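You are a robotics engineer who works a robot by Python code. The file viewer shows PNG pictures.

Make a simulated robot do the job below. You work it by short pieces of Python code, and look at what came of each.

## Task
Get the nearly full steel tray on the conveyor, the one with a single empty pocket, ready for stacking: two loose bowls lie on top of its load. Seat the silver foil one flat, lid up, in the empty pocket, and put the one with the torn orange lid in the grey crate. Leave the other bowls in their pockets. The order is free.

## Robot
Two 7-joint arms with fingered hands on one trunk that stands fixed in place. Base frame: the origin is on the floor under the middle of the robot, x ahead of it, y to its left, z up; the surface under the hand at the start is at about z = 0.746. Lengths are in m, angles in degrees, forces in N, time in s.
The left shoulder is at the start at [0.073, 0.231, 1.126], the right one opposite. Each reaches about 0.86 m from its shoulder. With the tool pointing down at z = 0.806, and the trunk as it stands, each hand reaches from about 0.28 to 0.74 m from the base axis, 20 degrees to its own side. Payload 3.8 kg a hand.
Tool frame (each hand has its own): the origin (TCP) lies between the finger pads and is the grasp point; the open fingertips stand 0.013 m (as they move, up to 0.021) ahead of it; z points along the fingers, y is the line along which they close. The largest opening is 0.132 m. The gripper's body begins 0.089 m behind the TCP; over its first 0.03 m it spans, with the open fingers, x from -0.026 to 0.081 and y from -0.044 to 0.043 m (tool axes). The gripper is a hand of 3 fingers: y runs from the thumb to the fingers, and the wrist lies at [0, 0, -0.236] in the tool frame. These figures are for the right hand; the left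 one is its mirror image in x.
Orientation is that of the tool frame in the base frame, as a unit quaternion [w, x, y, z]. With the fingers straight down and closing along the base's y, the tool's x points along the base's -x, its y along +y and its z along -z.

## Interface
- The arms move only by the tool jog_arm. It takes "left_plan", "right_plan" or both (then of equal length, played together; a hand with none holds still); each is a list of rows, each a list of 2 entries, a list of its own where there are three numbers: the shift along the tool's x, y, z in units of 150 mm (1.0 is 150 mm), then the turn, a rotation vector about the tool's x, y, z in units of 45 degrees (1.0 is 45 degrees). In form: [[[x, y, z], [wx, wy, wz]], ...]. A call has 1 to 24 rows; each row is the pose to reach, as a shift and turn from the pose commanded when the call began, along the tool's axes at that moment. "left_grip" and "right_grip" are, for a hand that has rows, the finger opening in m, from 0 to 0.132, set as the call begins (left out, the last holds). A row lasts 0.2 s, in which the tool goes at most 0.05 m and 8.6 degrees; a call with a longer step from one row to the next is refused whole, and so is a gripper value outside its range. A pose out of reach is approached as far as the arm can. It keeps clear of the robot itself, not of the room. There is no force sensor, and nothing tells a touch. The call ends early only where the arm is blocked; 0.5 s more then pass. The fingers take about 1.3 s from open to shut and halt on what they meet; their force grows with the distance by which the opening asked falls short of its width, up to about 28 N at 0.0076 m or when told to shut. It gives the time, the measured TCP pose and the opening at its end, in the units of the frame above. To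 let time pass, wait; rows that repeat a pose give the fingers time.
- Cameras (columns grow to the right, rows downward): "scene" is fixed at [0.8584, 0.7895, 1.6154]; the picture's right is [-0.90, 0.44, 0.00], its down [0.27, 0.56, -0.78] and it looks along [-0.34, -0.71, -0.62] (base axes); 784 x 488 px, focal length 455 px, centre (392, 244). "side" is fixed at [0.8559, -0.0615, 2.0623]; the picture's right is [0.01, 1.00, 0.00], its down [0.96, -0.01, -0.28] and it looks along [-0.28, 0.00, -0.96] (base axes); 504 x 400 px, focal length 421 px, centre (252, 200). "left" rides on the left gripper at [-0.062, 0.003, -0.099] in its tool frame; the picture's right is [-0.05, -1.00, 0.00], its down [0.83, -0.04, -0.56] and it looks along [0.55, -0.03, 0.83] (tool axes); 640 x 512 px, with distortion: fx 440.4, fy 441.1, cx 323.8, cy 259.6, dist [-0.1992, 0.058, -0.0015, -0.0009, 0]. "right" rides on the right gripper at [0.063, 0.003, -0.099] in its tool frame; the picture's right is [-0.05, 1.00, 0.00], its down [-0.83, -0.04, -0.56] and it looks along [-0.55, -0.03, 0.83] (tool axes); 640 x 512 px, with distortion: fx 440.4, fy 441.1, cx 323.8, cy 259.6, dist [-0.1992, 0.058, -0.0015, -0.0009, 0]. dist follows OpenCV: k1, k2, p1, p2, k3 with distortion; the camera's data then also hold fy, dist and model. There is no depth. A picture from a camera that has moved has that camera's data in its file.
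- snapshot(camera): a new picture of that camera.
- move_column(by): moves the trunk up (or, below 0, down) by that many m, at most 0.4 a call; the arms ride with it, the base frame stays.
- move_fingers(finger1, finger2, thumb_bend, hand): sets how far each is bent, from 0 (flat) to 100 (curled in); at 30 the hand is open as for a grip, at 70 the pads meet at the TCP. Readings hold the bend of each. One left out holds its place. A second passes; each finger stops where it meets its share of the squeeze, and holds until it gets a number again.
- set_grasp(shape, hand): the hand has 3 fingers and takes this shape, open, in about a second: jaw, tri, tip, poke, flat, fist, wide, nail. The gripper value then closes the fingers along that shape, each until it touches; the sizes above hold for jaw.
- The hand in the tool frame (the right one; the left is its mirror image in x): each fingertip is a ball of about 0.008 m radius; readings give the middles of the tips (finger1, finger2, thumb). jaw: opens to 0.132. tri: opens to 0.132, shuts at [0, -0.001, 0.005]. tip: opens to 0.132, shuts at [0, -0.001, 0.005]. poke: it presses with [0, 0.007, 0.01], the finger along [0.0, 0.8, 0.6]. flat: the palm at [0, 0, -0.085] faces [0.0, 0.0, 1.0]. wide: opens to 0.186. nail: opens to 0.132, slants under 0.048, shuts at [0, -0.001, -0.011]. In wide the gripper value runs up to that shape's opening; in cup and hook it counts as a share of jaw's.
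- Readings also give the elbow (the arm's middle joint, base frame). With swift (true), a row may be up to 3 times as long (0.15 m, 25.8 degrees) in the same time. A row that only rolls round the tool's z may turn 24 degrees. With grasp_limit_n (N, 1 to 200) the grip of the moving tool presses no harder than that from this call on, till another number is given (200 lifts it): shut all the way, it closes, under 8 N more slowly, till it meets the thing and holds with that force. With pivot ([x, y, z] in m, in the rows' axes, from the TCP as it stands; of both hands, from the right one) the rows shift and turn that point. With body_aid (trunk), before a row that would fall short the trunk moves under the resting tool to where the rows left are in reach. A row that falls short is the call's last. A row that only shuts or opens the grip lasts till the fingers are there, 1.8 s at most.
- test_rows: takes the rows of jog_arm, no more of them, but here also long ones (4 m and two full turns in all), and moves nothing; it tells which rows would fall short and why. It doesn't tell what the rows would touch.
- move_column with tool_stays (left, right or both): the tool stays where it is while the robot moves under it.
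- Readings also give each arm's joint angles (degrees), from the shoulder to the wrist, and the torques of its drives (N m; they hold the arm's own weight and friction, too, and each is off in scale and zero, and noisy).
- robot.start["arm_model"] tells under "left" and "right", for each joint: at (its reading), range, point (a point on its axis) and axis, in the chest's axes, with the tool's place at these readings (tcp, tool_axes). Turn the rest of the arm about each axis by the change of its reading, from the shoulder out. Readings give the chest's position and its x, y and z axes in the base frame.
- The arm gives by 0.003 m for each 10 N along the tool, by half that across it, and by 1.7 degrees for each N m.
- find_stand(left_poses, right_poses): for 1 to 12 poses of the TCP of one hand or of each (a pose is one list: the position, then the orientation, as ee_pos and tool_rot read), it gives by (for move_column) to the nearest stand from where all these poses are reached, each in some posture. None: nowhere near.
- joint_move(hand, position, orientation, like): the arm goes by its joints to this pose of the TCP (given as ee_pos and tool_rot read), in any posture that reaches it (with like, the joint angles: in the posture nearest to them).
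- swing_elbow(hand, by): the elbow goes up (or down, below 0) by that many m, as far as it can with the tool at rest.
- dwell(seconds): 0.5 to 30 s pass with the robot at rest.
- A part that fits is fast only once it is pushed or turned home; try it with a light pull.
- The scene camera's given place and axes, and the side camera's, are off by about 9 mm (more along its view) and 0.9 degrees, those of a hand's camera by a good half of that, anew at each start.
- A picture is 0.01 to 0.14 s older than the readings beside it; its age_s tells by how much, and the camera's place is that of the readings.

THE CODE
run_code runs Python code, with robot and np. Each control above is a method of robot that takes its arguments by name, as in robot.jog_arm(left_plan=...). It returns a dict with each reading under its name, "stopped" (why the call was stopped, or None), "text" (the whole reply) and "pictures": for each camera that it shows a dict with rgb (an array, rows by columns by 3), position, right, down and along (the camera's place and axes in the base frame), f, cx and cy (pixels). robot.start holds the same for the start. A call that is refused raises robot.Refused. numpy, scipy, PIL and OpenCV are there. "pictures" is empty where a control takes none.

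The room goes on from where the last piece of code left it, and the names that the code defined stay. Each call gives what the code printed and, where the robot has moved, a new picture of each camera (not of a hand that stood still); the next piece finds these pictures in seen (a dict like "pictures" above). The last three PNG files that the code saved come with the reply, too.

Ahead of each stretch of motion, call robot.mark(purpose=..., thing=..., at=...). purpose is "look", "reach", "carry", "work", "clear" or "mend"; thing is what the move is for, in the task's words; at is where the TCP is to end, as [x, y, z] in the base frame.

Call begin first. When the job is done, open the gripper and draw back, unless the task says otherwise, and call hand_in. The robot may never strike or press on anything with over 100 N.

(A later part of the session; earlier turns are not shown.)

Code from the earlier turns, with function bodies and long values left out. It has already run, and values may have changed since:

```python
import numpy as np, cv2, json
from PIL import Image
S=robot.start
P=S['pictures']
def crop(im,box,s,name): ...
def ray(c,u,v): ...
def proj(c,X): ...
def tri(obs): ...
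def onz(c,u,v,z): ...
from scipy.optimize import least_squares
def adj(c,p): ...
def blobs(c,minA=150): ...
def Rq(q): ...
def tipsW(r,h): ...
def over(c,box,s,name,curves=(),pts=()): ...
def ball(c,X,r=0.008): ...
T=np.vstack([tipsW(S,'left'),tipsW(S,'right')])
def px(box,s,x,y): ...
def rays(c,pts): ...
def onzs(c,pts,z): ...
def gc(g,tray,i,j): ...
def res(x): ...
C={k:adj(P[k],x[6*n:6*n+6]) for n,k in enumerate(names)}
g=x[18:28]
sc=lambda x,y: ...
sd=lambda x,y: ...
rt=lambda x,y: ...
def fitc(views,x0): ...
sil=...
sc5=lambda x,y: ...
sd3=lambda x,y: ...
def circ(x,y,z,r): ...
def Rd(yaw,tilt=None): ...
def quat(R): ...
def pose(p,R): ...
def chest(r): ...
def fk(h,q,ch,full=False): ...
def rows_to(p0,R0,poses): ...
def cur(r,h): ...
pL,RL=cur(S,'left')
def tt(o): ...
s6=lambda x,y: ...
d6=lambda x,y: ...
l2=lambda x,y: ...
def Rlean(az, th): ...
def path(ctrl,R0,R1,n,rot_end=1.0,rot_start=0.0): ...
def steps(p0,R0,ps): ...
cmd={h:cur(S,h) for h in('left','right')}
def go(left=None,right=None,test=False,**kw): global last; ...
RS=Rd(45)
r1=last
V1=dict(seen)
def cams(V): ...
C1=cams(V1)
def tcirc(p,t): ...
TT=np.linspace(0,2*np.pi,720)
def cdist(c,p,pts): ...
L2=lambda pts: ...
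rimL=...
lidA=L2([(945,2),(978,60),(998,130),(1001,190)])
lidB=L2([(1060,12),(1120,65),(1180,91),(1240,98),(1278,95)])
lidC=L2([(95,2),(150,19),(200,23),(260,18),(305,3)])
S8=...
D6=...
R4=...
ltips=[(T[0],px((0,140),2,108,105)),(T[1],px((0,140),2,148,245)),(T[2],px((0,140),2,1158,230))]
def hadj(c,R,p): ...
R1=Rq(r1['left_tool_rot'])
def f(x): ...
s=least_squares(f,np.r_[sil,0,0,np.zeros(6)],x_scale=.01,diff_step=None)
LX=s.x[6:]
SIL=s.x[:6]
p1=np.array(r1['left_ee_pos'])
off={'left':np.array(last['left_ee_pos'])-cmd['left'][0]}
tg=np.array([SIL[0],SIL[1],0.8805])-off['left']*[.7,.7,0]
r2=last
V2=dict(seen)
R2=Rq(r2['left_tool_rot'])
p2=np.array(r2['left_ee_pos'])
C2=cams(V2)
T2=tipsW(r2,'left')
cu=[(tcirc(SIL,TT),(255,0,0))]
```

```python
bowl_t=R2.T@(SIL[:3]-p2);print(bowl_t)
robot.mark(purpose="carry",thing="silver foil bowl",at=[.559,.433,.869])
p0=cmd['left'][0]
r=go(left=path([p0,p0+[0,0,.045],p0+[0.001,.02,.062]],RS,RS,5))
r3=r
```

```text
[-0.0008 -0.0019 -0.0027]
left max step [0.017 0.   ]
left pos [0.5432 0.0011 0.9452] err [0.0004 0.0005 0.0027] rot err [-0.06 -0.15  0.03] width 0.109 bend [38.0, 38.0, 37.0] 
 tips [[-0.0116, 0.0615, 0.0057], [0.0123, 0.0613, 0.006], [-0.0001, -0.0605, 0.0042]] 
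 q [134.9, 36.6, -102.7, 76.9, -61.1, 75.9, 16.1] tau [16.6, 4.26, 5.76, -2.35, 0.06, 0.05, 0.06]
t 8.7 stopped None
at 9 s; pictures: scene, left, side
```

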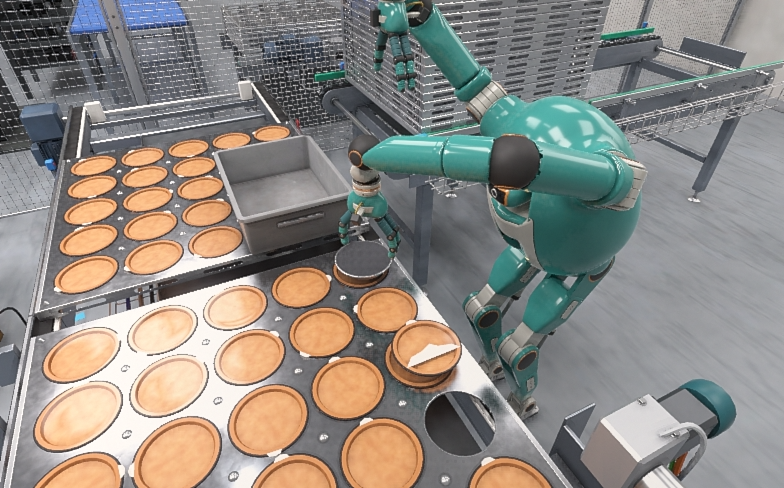

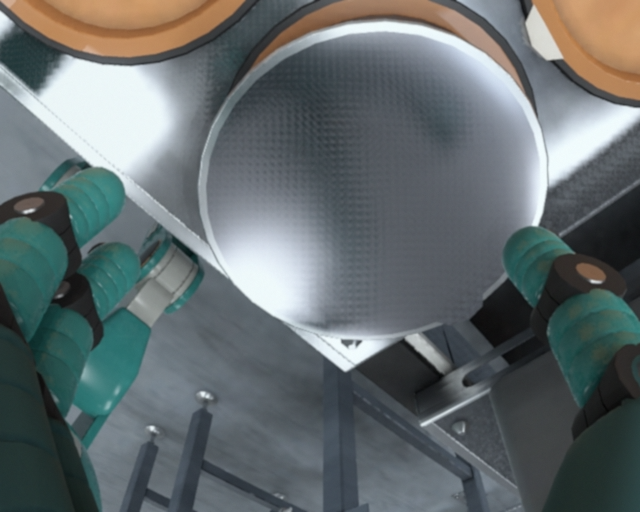

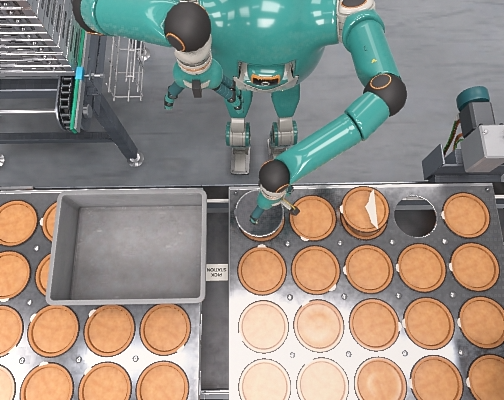

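```python
r=robot.snapshot(camera='left');print(r['text']);V3=dict(seen);V3['left']=r['pictures']['left'];r3s=r
print(r2['text'])
```

```text
taken
t: 7.2
left_ee_pos: [0.5393, -0.0198, 0.882]
left_tool_rot: [0.0, -0.383, 0.924, -0.002]
left_gripper_width: 0.1319
left_shape: wide
left_bend: [30.0, 30.0, 30.0]
left_fingertips: [[-0.0121, 0.0736, 0.0044], [0.0121, 0.0737, 0.0053], [-0.0005, -0.0793, 0.0017]]
left_joint angles: [130.6, 31.7, -105.2, 76.0, -63.7, 69.8, 18.6]
left_joint torques: [16.04, 4.19, 4.96, -1.85, 0.05, -0.19, -0.03]
left_elbow: [0.3866, 0.222, 1.2088]
right_ee_pos: [0.4145, -0.1475, 1.2762]
right_tool_rot: [0.0, 0.001, 1.0, 0.0]
right_gripper_width: 0.132
right_shape: jaw
right_bend: [30.0, 30.0, 30.0]
right_fingertips: [[0.0117, 0.0732, 0.0053], [-0.0119, 0.0742, 0.0045], [0.0003, -0.0749, 0.0032]]
right_joint angles: [164.5, 61.0, -93.7, 76.9, -45.2, 115.3, 146.6]
right_joint torques: [10.99, -0.12, 3.88, -3.56, 0.03, -0.05, -0.17]
right_elbow: [0.2524, -0.3546, 1.3679]
left joints allow a turn about the tool's z of: [190.0, -180.0]
trunk travel left (down, up): [-0.402, 0.08]
chest position: [0.0335, -0.0004, 1.1012]
chest axes: [[0.9156, 0.0, -0.402], [0.0, 1.0, -0.0001], [0.402, 0.0001, 0.9156]]
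at 11 s; pictures: none, as the robot has not moved
```

```python
print({k:v for k,v in r3s.items() if k!='pictures'})
print(r3['text'])
Image.fromarray(np.hstack([seen['left']['rgb'],V3['left']['rgb']])).save('a.png')
crop(V2['left']['rgb'],(0,140,160,340),6,'b.png');crop(V2['left']['rgb'],(500,180,640,380),6,'c.png')
```

```text
{'stopped': None, 'text': 'taken', 'taken': ''}
t: 8.7
left_ee_pos: [0.5432, 0.0011, 0.9452]
left_tool_rot: [0.001, -0.383, 0.924, -0.001]
left_gripper_width: 0.109
left_shape: wide
left_bend: [38.0, 38.0, 37.0]
left_fingertips: [[-0.0116, 0.0615, 0.0057], [0.0123, 0.0613, 0.006], [-0.0001, -0.0605, 0.0042]]
left_joint angles: [134.9, 36.6, -102.7, 76.9, -61.1, 75.9, 16.1]
left_joint torques: [16.6, 4.26, 5.76, -2.35, 0.06, 0.05, 0.06]
left_elbow: [0.3821, 0.2461, 1.2406]
right_ee_pos: [0.4147, -0.1476, 1.2761]
right_tool_rot: [0.0, 0.001, 1.0, 0.001]
right_gripper_width: 0.132
right_shape: jaw
right_bend: [30.0, 30.0, 30.0]
right_fingertips: [[0.0117, 0.0732, 0.0053], [-0.0119, 0.0742, 0.0045], [0.0003, -0.0749, 0.0032]]
right_joint angles: [164.5, 61.0, -93.7, 76.9, -45.2, 115.3, 146.6]
right_joint torques: [11.38, -0.34, 3.62, -3.61, 0.04, -0.04, -0.15]
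right_elbow: [0.2524, -0.3546, 1.3679]
left joints allow a turn about the tool's z of: [190.0, -180.0]
trunk travel left (down, up): [-0.402, 0.08]
chest position: [0.0337, -0.0005, 1.1011]
chest axes: [[0.9155, 0.0, -0.4023], [0.0, 1.0, 0.0], [0.4023, 0.0, 0.9155]]
at 11 s; pictures: a.png, b.png, c.png
```

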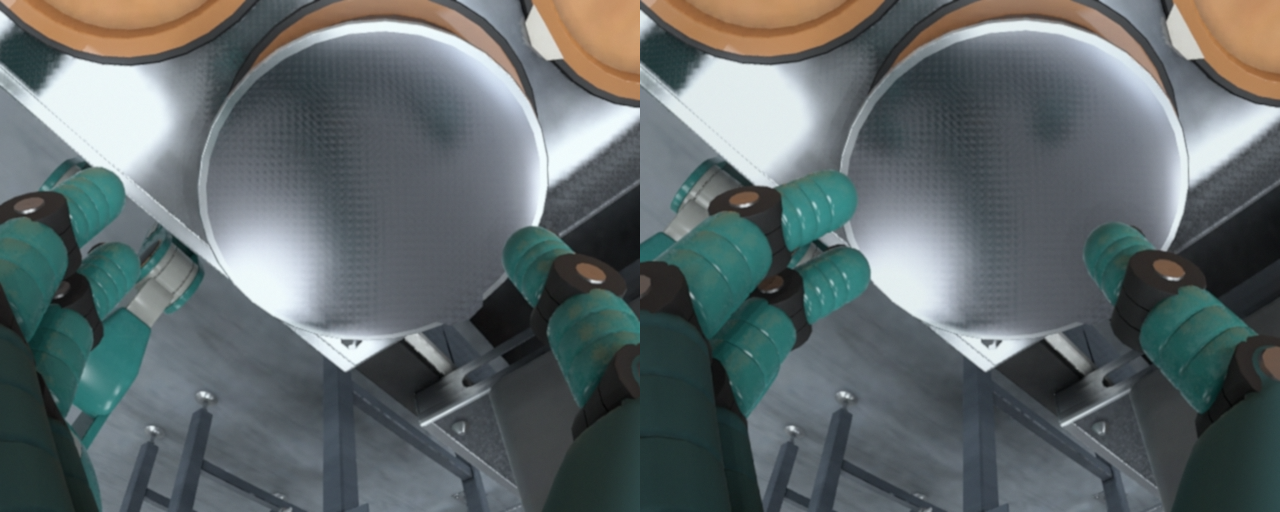

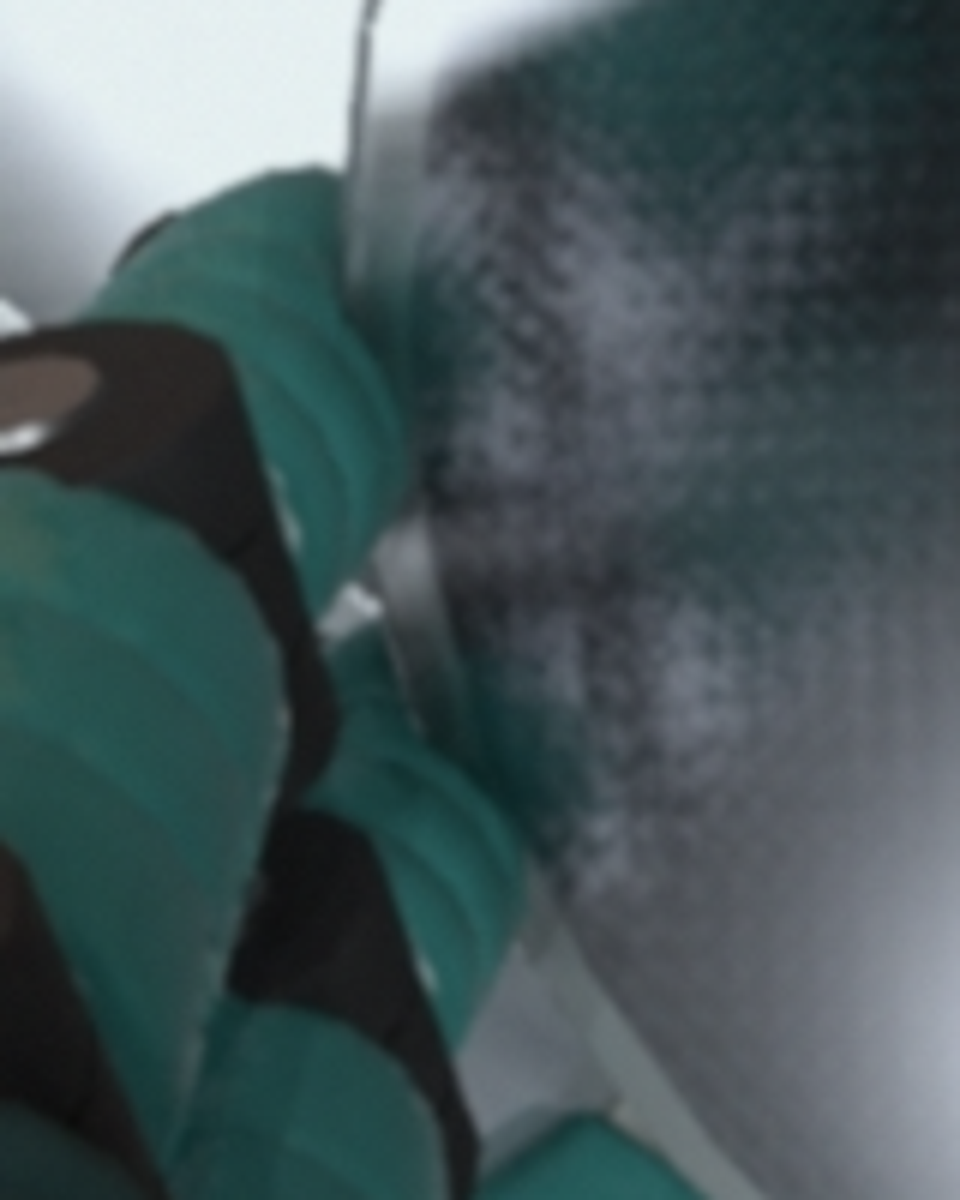

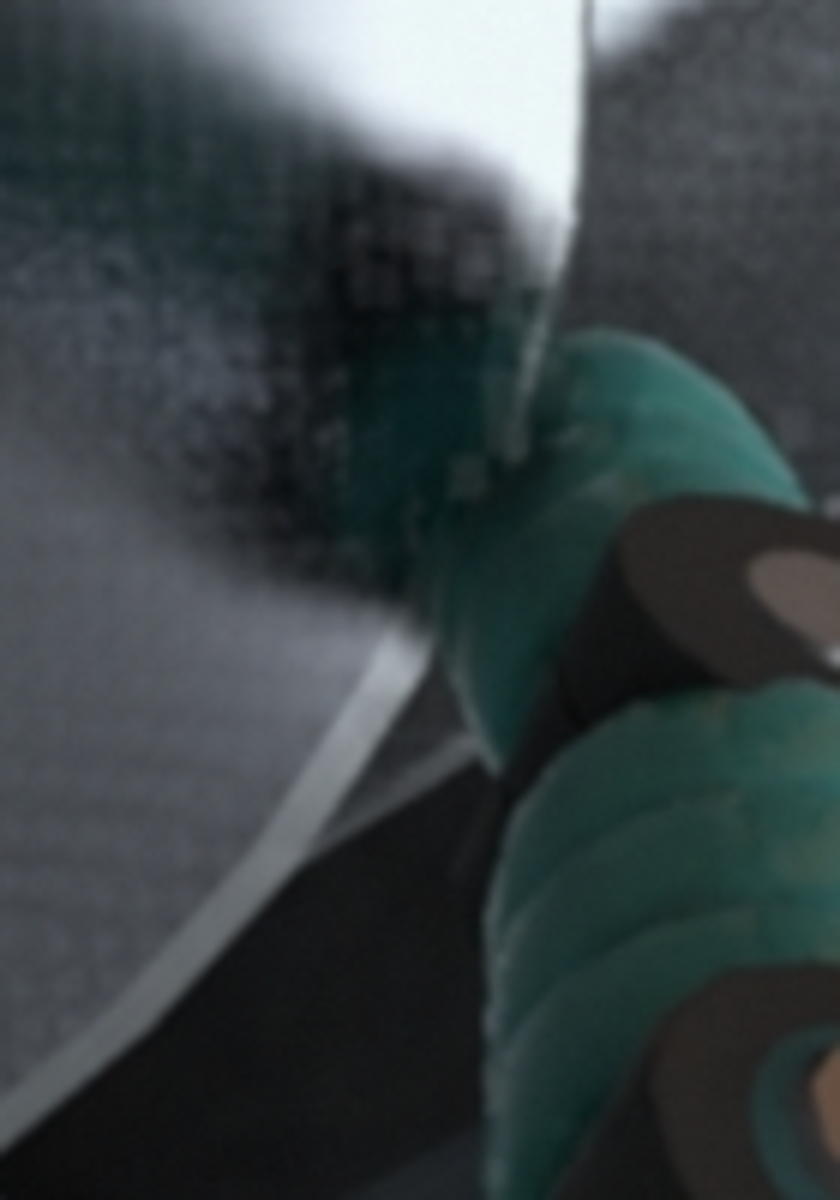

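```python
def onx(c,u,R,p,xx):
    o,d=ray(c,*u);ot=R.T@(o-p);dt=R.T@d;return ot+dt*(xx-ot[0])/dt[0]
print('grip: scene');
for u in[(662,640),(645,588),(600,487),(153,482),(148,442),(200,372)]:
    print(onx(C2['scene'],px((320,200),9,*u),R2,p2,(-0.012 if u[0]==662 else -0.02) if u[0]>400 else (0 if u[0]==153 else -0.008)))
print('grip: hand cam',onx(C2['left'],(4,206),R2,p2,-0.0205),onx(C2['left'],(636,281),R2,p2,-0.0085))
c0=hadj(P['left'],RL,LX)
print('open: hand cam',onx(c0,(9,206),RL,pL,-0.0205),onx(c0,(620,275),RL,pL,-0.0085))
R3=Rq(r3['left_tool_rot']);p3=np.array(r3['left_ee_pos']);C3=cams(V3);C3['left']=hadj(V3['left'],R3,LX)
rim3=np.array([(385,19),(440,29),(490,58),(528,100),(546,150),(546,200),(490,294),(400,336),(350,339),(300,328),(250,296),(200,200),(203,150),(225,100),(260,62),(320,30)],float)
s=least_squares(lambda x:np.r_[cdist(C3['left'],np.r_[x[:3],SIL[3],x[3:]],rim3),x[3:]/.05],np.r_[SIL[:3],0,0],x_scale=.01);print(s.x,s.fun.round(1));SIL2=np.r_[s.x[:3],SIL[3],s.x[3:]]
over(C3['left'],(150,0,600,400),3,'a.png',[(tcirc(SIL2,TT),(255,0,0))]);
over(C3['scene'],(320,200,420,300),9,'b.png',[(tcirc(SIL2,TT),(255,0,0))]);
```

```text
grip: scene
[-0.012   0.0717  0.0051]
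[-0.02    0.0694 -0.0191]
[-0.02    0.0568 -0.05  ]
[ 0.     -0.0821  0.0016]
[-0.008  -0.0784 -0.0197]
[-0.008  -0.0611 -0.0484]
grip: hand cam [-0.0205  0.0716 -0.0171] [-0.0085 -0.0767 -0.0194]
open: hand cam [-0.0205  0.0682 -0.0192] [-0.0085 -0.0723 -0.0192]
[ 0.5464 -0.0267  0.8842 -0.0187  0.024 ] [ 0.6  0.4 -1.   0.2  0.1  0.5 -0.4 -0.5  0.4  0.9 -0.7 -0.5  0.3  0.5  0.1 -0.8 -0.4  0.5]
at 11 s; pictures: a.png, b.png
```

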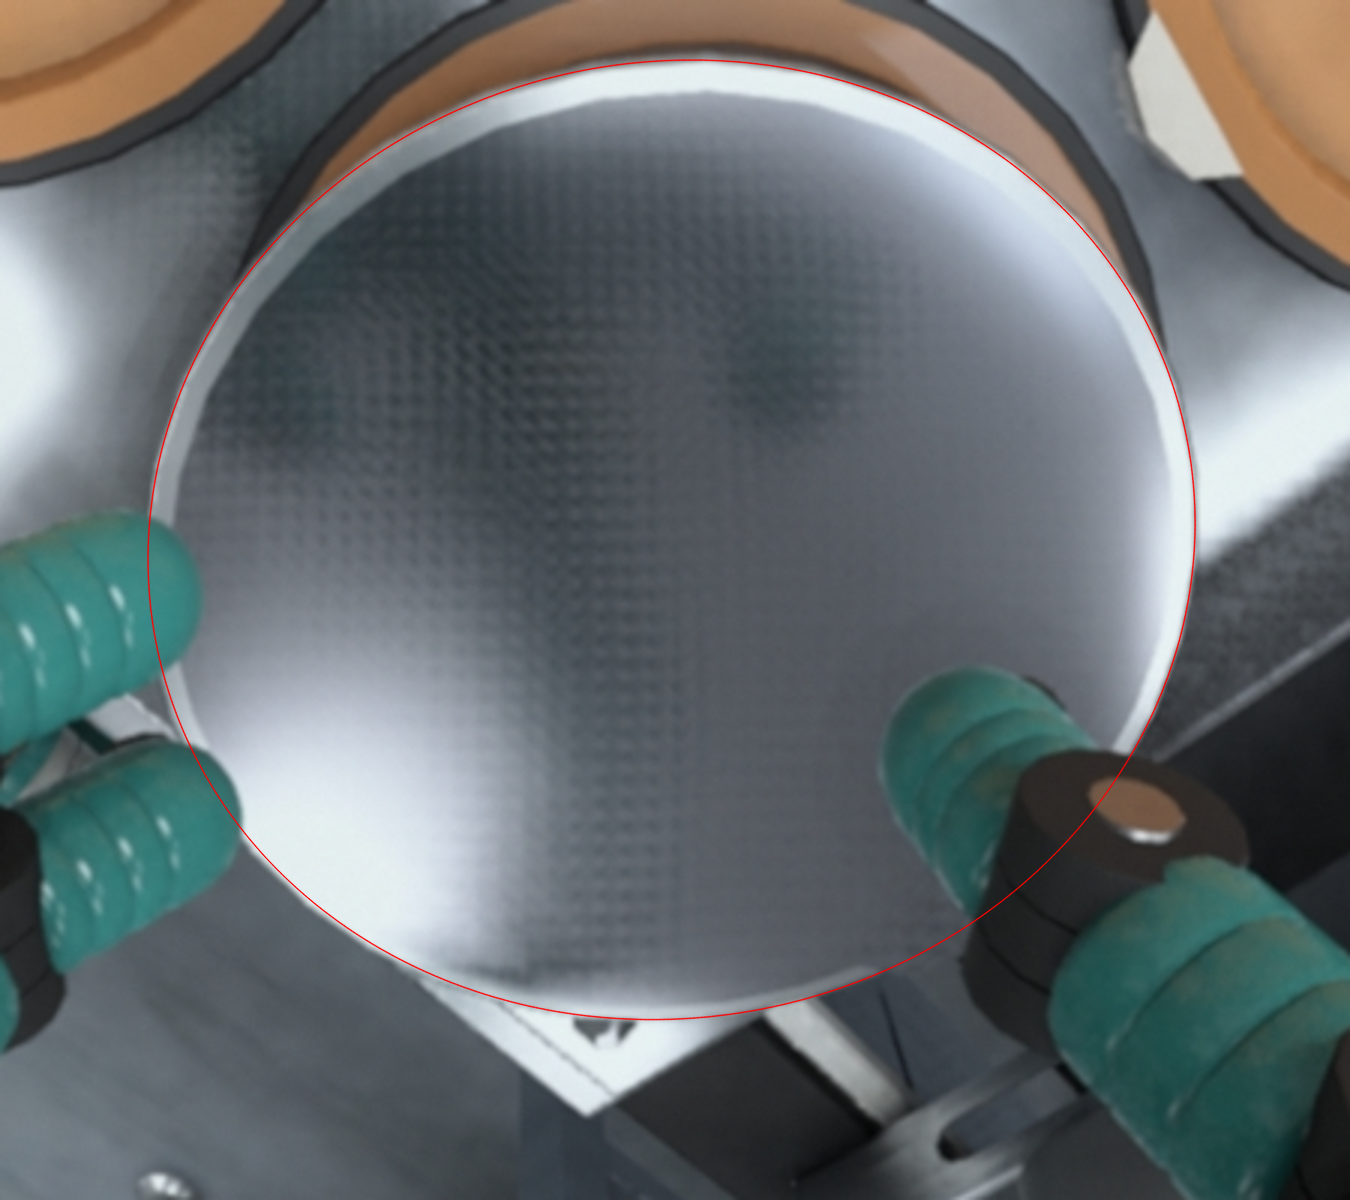

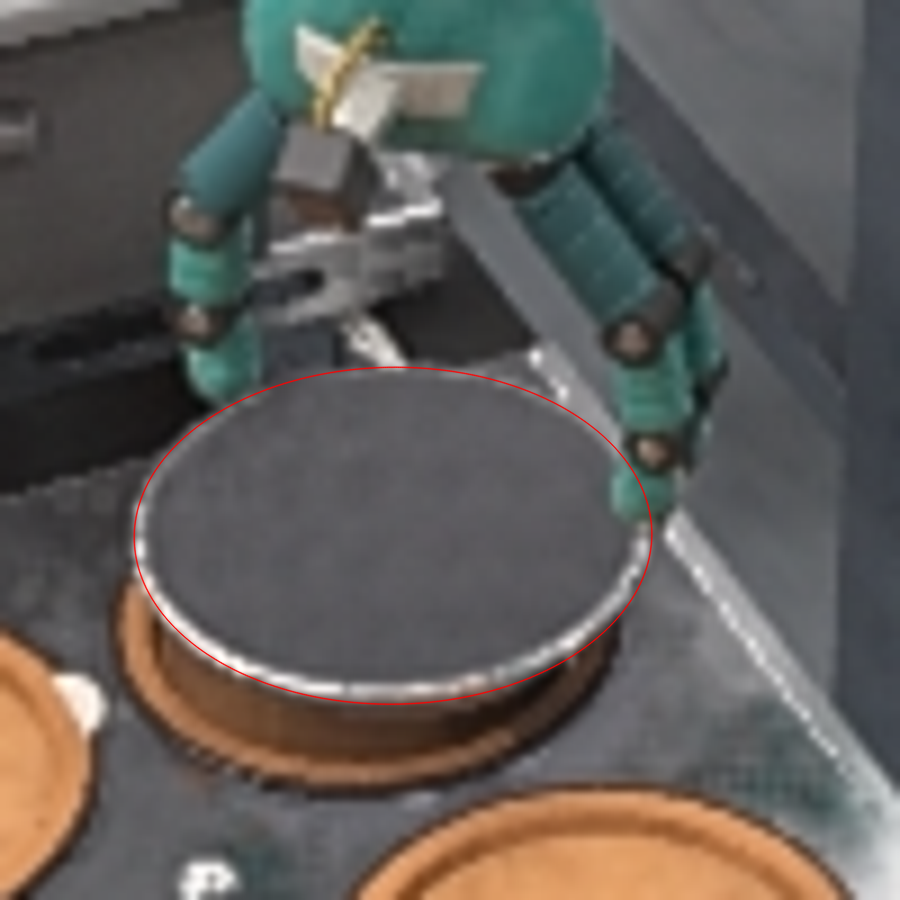

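```python
robot.mark(purpose="mend",thing="silver foil bowl",at=[.5464,-.0267,.877])
p0=cmd['left'][0];e=np.array(last['left_ee_pos'])-p0
tgt=np.array([.5464,-.0267,.877])
mid=tgt+[0,0,.04]-e
r=go(left=path([p0,mid+[0,0,.02],mid],RS,RS,5),left_grip=0.168,grasp_limit_n=200)
if r['left_gripper_width']>0.16:
    e=np.array(r['left_ee_pos'])-cmd['left'][0]
    tg=tgt-e
    r=go(left=path([cmd['left'][0],tg],RS,RS,4))
```

```text
left max step [0.011 0.   ]
left pos [ 0.5456 -0.0279  0.9161] err [-0.0004 -0.0007  0.0018] rot err [-0.06 -0.15  0.03] width 0.1685 bend [13.0, 13.0, 0.0] 
 tips [[-0.0122, 0.0914, -0.0066], [0.0118, 0.0921, -0.0074], [0.0006, -0.093, -0.008]] 
 q [132.4, 30.9, -102.8, 72.4, -62.2, 74.3, 17.0] tau [17.39, 5.26, 5.43, -2.3, -0.02, -0.06, 0.04]
t 12.3 stopped None
left max step [0.012 0.   ]
left pos [ 0.5466 -0.0275  0.8768] err [-0.0002 -0.0015  0.0016] rot err [-0.06 -0.15  0.03] width 0.1689 bend [13.0, 13.0, 0.0] 
 tips [[-0.0122, 0.0914, -0.0066], [0.0118, 0.0921, -0.0074], [0.0006, -0.093, -0.008]] 
 q [128.2, 29.1, -104.7, 72.1, -64.2, 70.1, 17.2] tau [17.63, 5.61, 5.44, -2.43, 0.03, 0.14, 0.04]
t 13.5 stopped None
at 13 s; pictures: scene, left, side
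```

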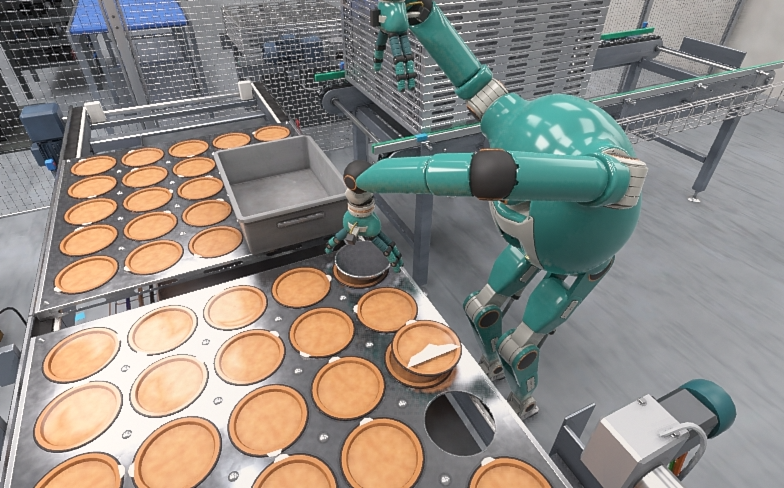

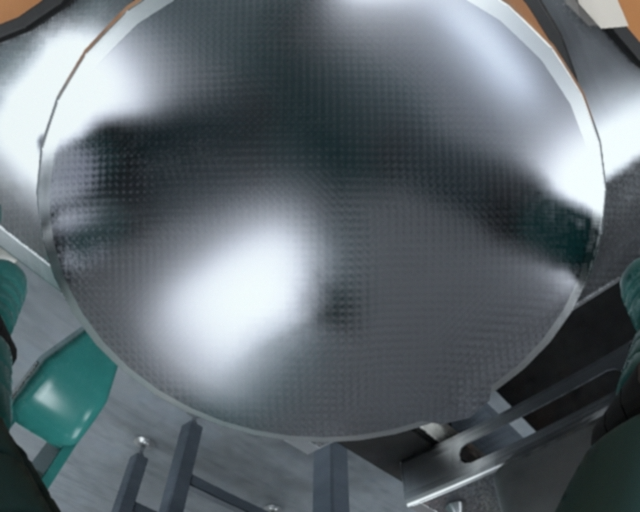

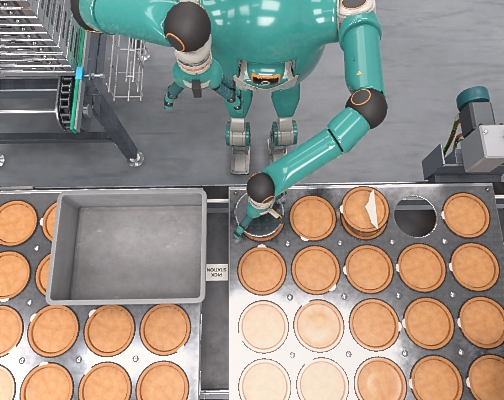

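```python
r4=last;V4=dict(seen)
r=go(left=[(tg,RS)],left_grip=0.0)
r5=r
print(r['pictures'].keys())
```

```text
left max step [0. 0.]
left pos [ 0.5473 -0.0272  0.8786] err [ 0.0005 -0.0012  0.0034] rot err [-0.23 -0.34  0.03] width 0.1365 bend [29.0, 28.0, 26.0] 
 tips [[-0.0125, 0.0759, 0.0036], [0.0111, 0.0764, 0.0039], [0.0002, -0.0765, 0.0028]] 
 q [128.3, 29.2, -104.6, 72.1, -64.2, 70.2, 17.3] tau [16.57, 4.17, 5.22, -1.49, 0.13, -0.08, -0.05]
t 15.2 stopped None
dict_keys([])
at 15 s; pictures: scene, left, side
```

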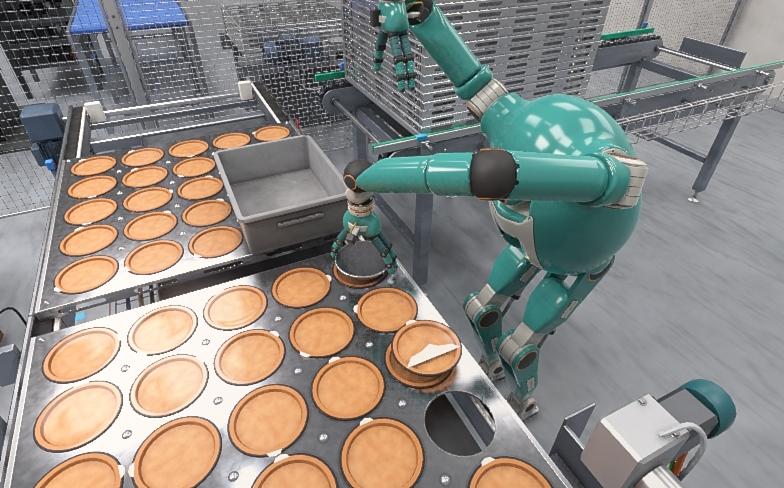

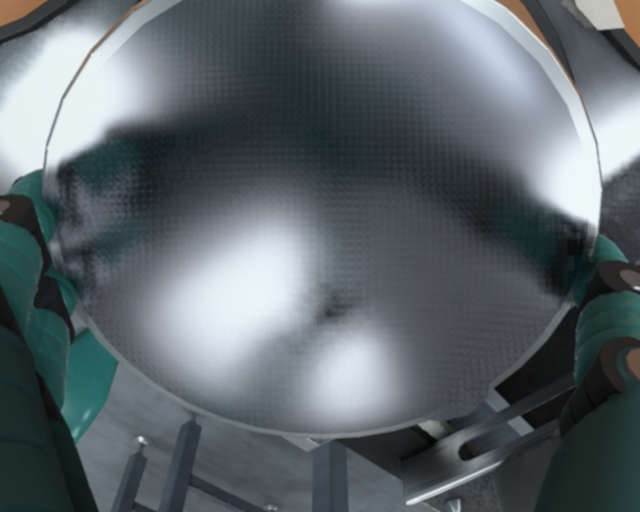

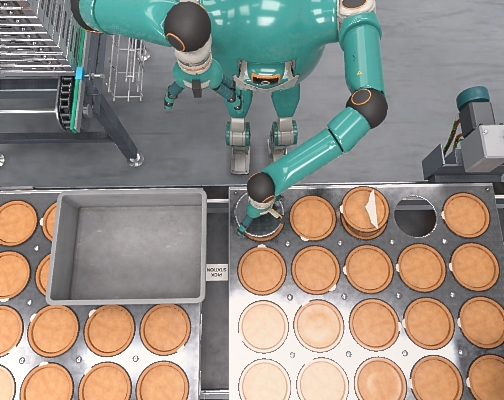

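```python
V5=dict(seen)
robot.mark(purpose="carry",thing="silver foil bowl",at=[.559,.433,.869])
p0=cmd['left'][0]
r=go(left=[(p0+[0,0,z],RS) for z in(.004,.011,.019,.025)])
r6=r
```

```text
left max step [0.008 0.   ]
left pos [ 0.5461 -0.0272  0.9062] err [-0.0007 -0.0012  0.006 ] rot err [-1.1  -0.95  0.07] width 0.0956 bend [48.0, 47.0, 44.0] 
 tips [[-0.0117, 0.0441, 0.0095], [0.0125, 0.0449, 0.0086], [-0.0008, -0.0424, 0.0086]] 
 q [130.6, 31.1, -103.3, 73.4, -63.4, 71.6, 17.5] tau [12.82, 2.42, 3.48, -1.13, 0.16, 0.13, 0.03]
t 16.5 stopped None
at 16 s; pictures: scene, left, side
```

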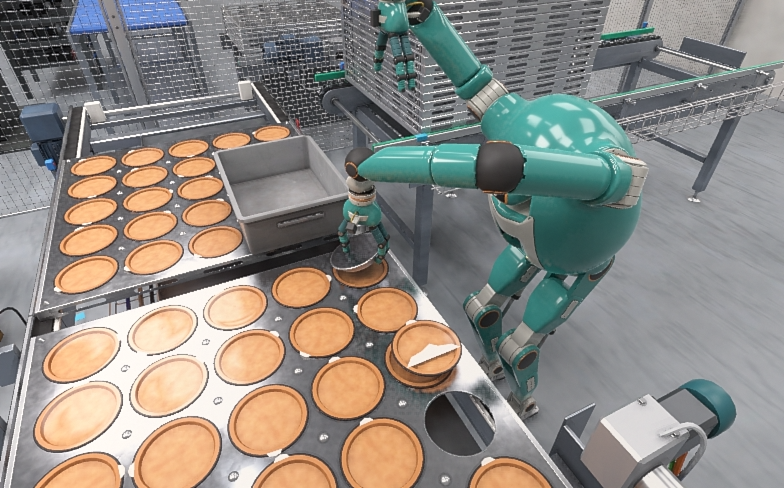

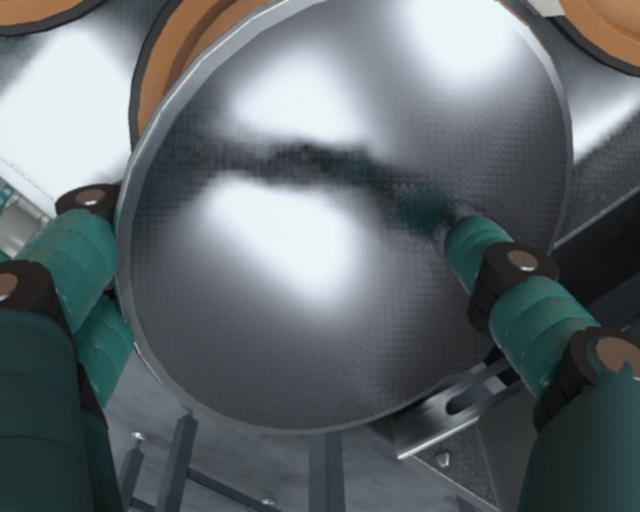

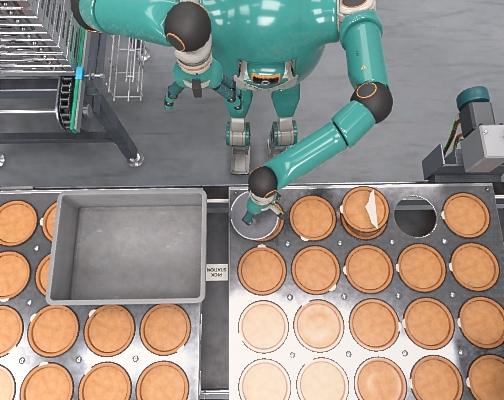

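```python
V6=dict(seen)
W={}
for k in('left','scene','side'):
    W[k]=robot.snapshot(camera=k)['pictures'][k]
crop(W['scene']['rgb'],(310,190,420,310),8,'a.png');crop(W['side']['rgb'],(210,170,310,260),9,'b.png');crop(W['left']['rgb'],(0,0,640,512),2,'c.png')
print(W['left']['position'],V6['left']['position'])
```

```text
[0.5863 0.0222 1.0052] [0.5863 0.0222 1.0052]
at 16 s; pictures: a.png, b.png, c.png
```

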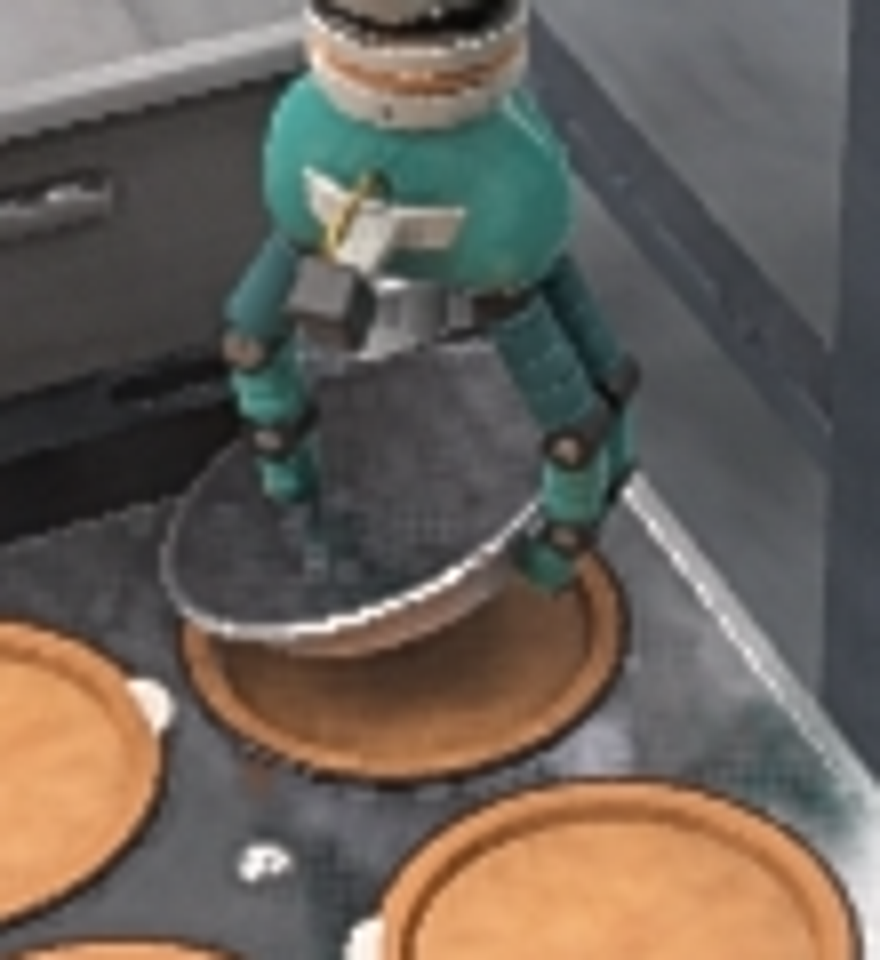

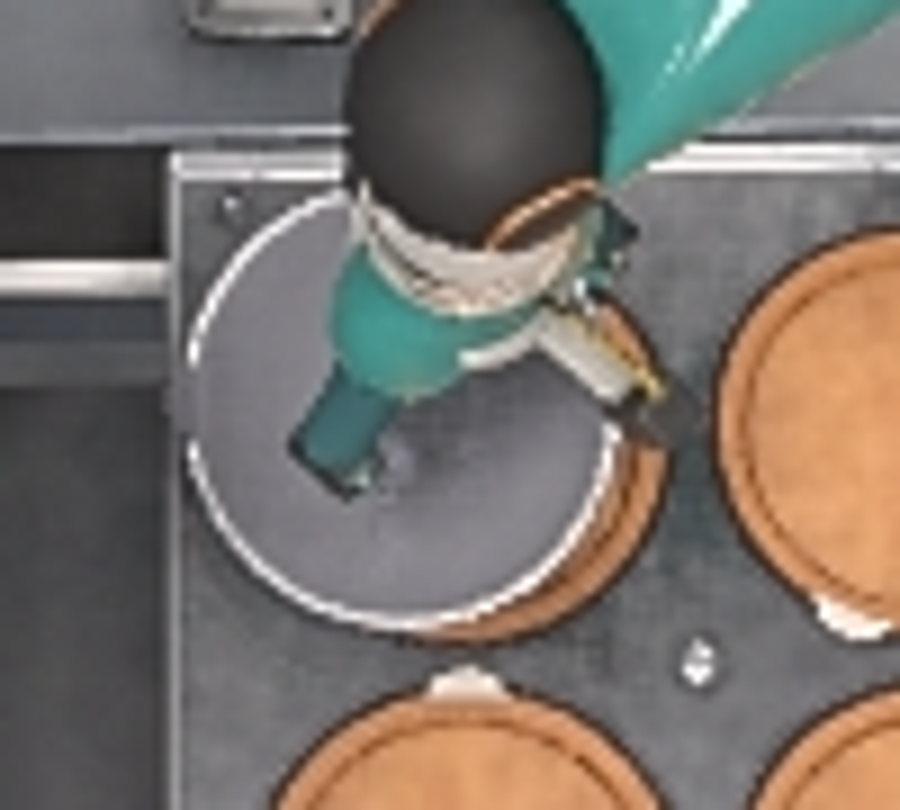

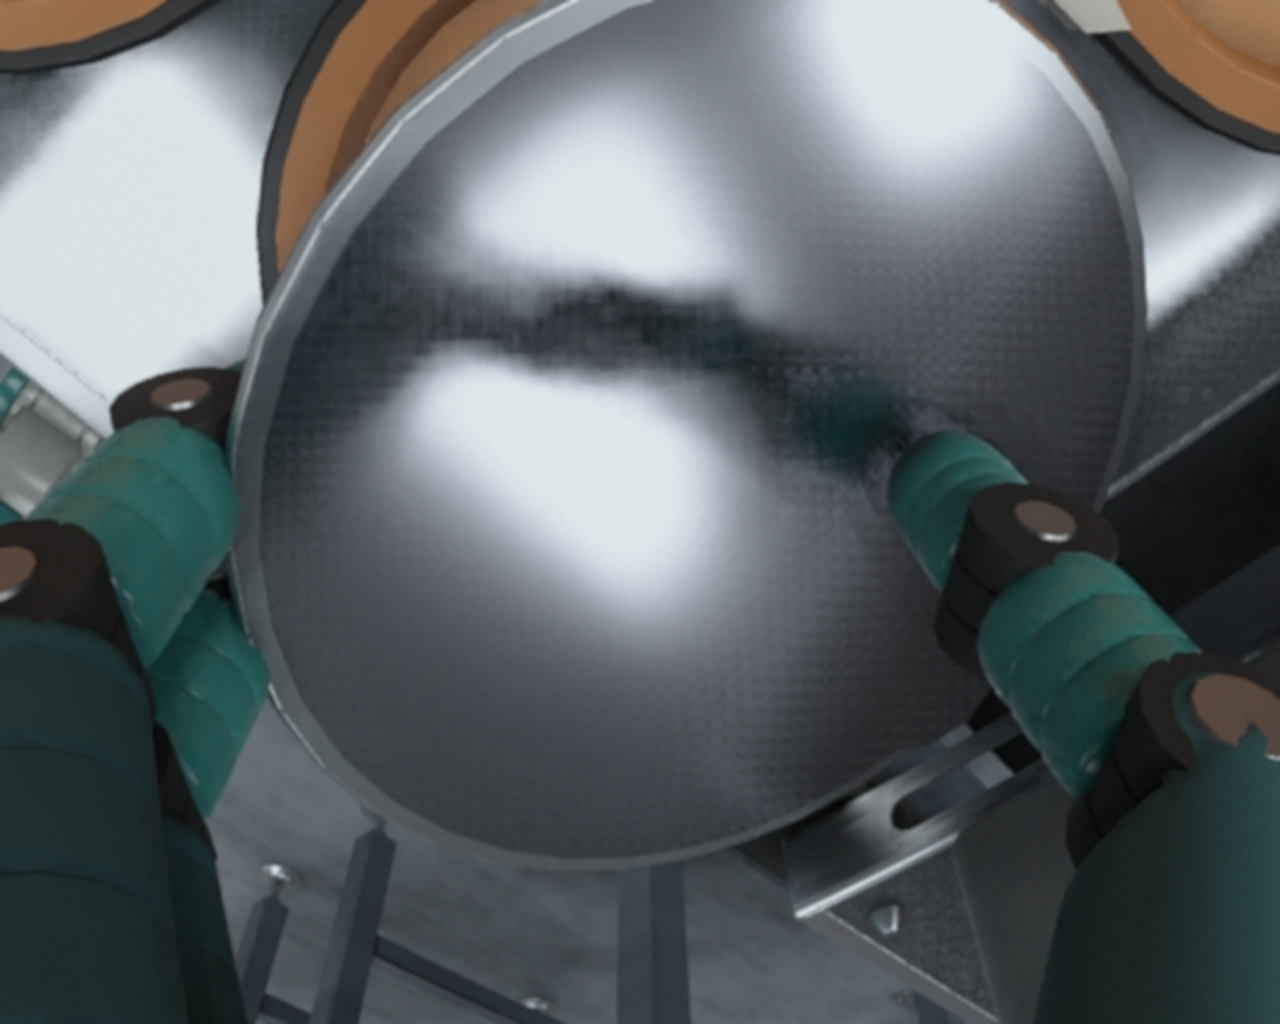

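```python
R6=Rq(r6['left_tool_rot']);p6=np.array(r6['left_ee_pos']);C6=cams(W);C6['left']=hadj(W['left'],R6,LX)
rimL6=L2([(545,2),(400,118),(320,212),(255,330),(230,450),(232,560),(272,690),(380,820),(480,858),(590,869),(780,832),(1105,500),(1143,350),(1135,200),(1090,95),(1000,2)])
S6=np.array([px((310,190),8,*p) for p in[(160,560),(185,490),(235,440),(400,352),(190,620),(260,641),(350,632),(440,598),(520,535)]])
D6_=np.array([px((210,170),9,*p) for p in[(330,190),(240,250),(190,340),(195,490),(280,595),(400,632),(510,600),(590,520),(618,440)]])
s=least_squares(lambda x:np.r_[cdist(C6['left'],np.r_[x[:3],SIL[3],x[3:]],rimL6),cdist(C6['scene'],np.r_[x[:3],SIL[3],x[3:]],S6)*2,cdist(C6['side'],np.r_[x[:3],SIL[3],x[3:]],D6_)*2],[.56,-.04,.9,.3,-.3],x_scale=.01)
print(s.x,s.fun.std(),np.degrees(np.arctan(np.hypot(*s.x[3:]))));SIL6=np.r_[s.x[:3],SIL[3],s.x[3:]]
print('now: finger DIP,PIP',onx(C6['left'],(90,196),R6,p6,-0.0205),onx(C6['left'],(4,286),R6,p6,-0.0215),'thumb',onx(C6['left'],(522,260),R6,p6,-0.0085),onx(C6['left'],(618,357),R6,p6,-0.0095))
R5=Rq(r5['left_tool_rot']);p5=np.array(r5['left_ee_pos']);c5=hadj(V5['left'],R5,LX)
print('grip2',onx(c5,(0,207),R5,p5,-0.0205),onx(c5,(631,277),R5,p5,-0.0085))
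print('t=11',onx(C3['left'],(103,200),R3,p3,-0.0205),onx(C3['left'],(529,268),R3,p3,-0.0085))
print('t=8.7',onx(C3['left'],(27,205),R3,p3,-0.0205),onx(C3['left'],(591,273),R3,p3,-0.0085))
i1=over(C6['scene'],(310,190,420,310),8,'a.png',[(tcirc(SIL6,TT),(255,0,0))])
Image.fromarray(np.hstack([np.array(Image.fromarray(V5['left']['rgb']).crop(b).resize((600,900),Image.BICUBIC)) for b in[(0,150,120,330),(520,200,640,380)]])).save('b.png')
```

```text
[ 0.5575 -0.0422  0.9025  0.3105 -0.2165] 1.0144250707734053 20.733444837958785
now: finger DIP,PIP [-0.0205  0.0535 -0.0117] [-0.0215  0.0527 -0.0464] thumb [-0.0085 -0.0476 -0.0119] [-0.0095 -0.0544 -0.0457]
grip2 [-0.0205  0.0712 -0.0193] [-0.0085 -0.0737 -0.0182]
t=11 [-0.0205  0.0486 -0.0134] [-0.0085 -0.0472 -0.0152]
t=8.7 [-0.0205  0.0654 -0.0164] [-0.0085 -0.0635 -0.0164]
at 16 s; pictures: a.png, b.png
```

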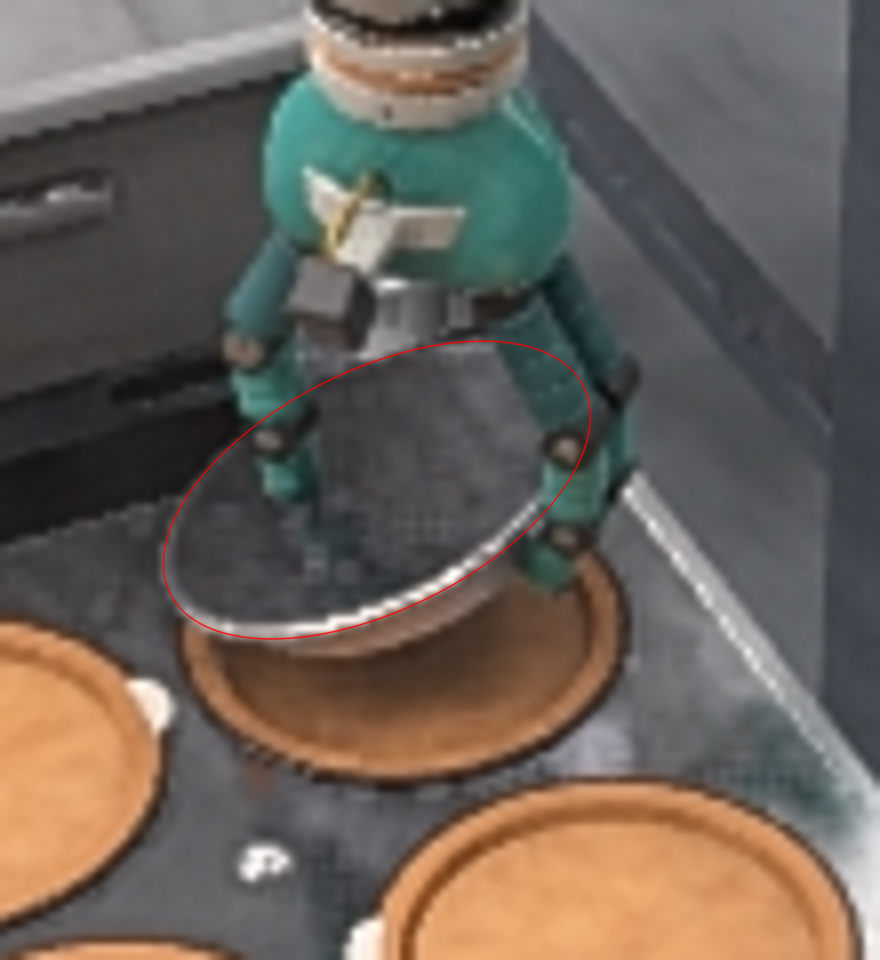

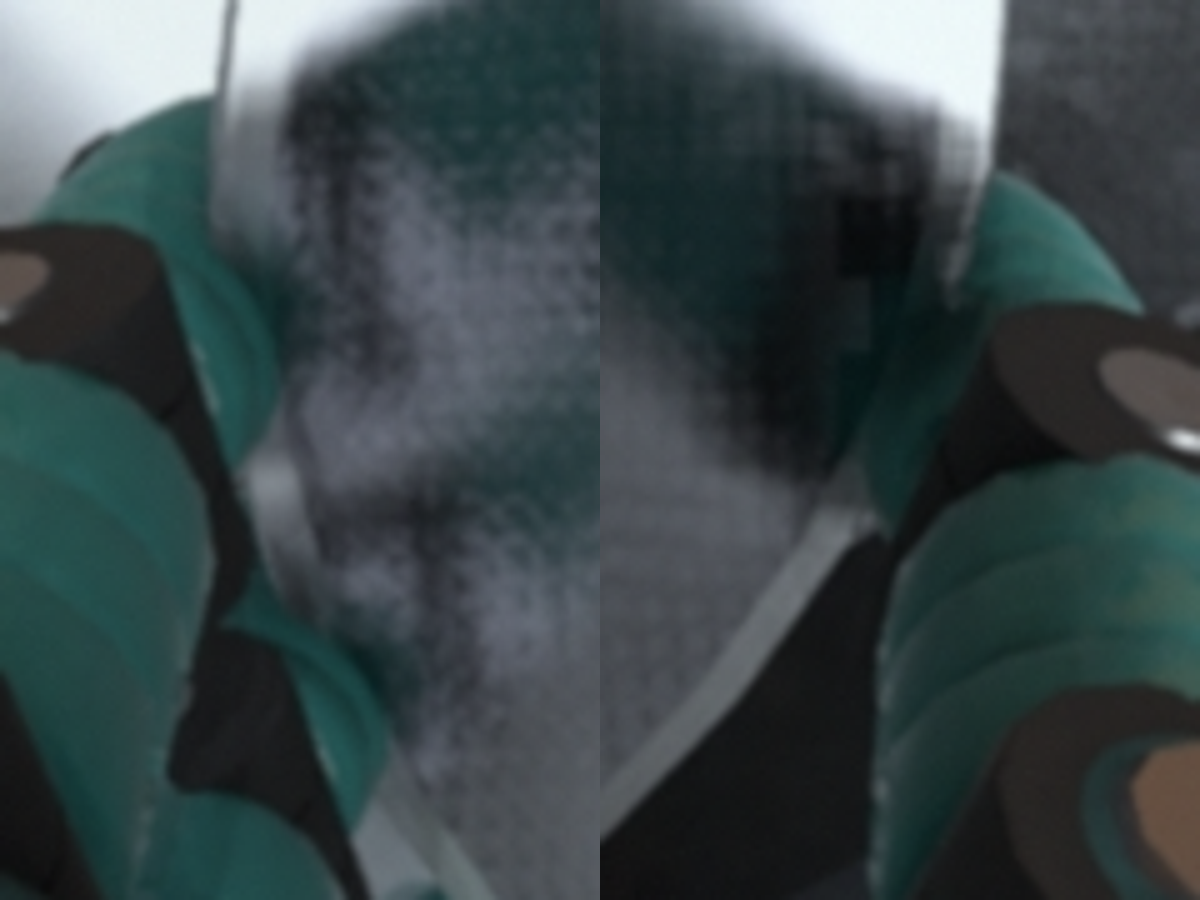

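```python
def tocam(c,R,p):
    d=dict(c);d['position']=R.T@(c['position']-p)
    for k in('right','down','along'): d[k]=R.T@c[k]
    return d
for nm,V,r in(('0',P,S),('1',V1,r1),('2',V2,r2),('3',V3,r3),('5',V5,r5),('6',W,r6)):
    d=tocam(V['left'],Rq(r['left_tool_rot']),np.array(r['left_ee_pos']));print(nm,d['position'],d['right'],d['along'])
CT=adj(tocam(P['left'],RL,pL),LX);I3=np.eye(3);Z3=np.zeros(3)
for nm,u,v in(('open',(9,206),(620,275)),('grip1',(4,206),(636,281)),('grip2',(-2,207),(636,280)),('t8.7',(27,205),(591,273)),('t11',(103,200),(529,268)),('now',(90,196),(522,260))):
    print(nm,onx(CT,u,I3,Z3,-0.0205),onx(CT,v,I3,Z3,-0.0085))
def zo(V,b,s=5): return np.array(Image.fromarray(V['left']['rgb']).crop(b).resize(((b[2]-b[0])*s,(b[3]-b[1])*s),Image.BICUBIC))
Image.fromarray(np.vstack([np.hstack([zo(V,b) for V in(P,V2,V5)]) for b in[(0,160,90,280),(550,220,640,340)]])).save('a.png')
```

```text
0 [-0.062   0.0033 -0.0993] [-0.0512 -0.9987 -0.0039] [ 0.5535 -0.0317  0.8322]
1 [-0.0622  0.0041 -0.0986] [-0.0546 -0.9984  0.0011] [ 0.5542 -0.0294  0.8319]
2 [-0.063   0.0039 -0.099 ] [-0.0526 -0.9985 -0.0025] [ 0.5526 -0.0312  0.8328]
3 [-0.0625  0.0042 -0.0974] [-0.0519 -0.9987 -0.0022] [ 0.5555 -0.0307  0.831 ]
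5 [-0.0622  0.0044 -0.0978] [-0.0533 -0.9986  0.0022] [ 0.5566 -0.0277  0.8303]
6 [-0.0632  0.0039 -0.0992] [-0.0522 -0.9986  0.0013] [ 0.5534 -0.0279  0.8325]
open [-0.0205  0.0682 -0.0192] [-0.0085 -0.0723 -0.0192]
grip1 [-0.0205  0.0694 -0.0192] [-0.0085 -0.0756 -0.0215]
grip2 [-0.0205  0.0706 -0.0197] [-0.0085 -0.0758 -0.0211]
t8.7 [-0.0205  0.064  -0.0186] [-0.0085 -0.0641 -0.0187]
t11 [-0.0205  0.0473 -0.0156] [-0.0085 -0.0479 -0.0175]
now [-0.0205  0.0512 -0.0138] [-0.0085 -0.0474 -0.0142]
at 16 s; pictures: a.png
```

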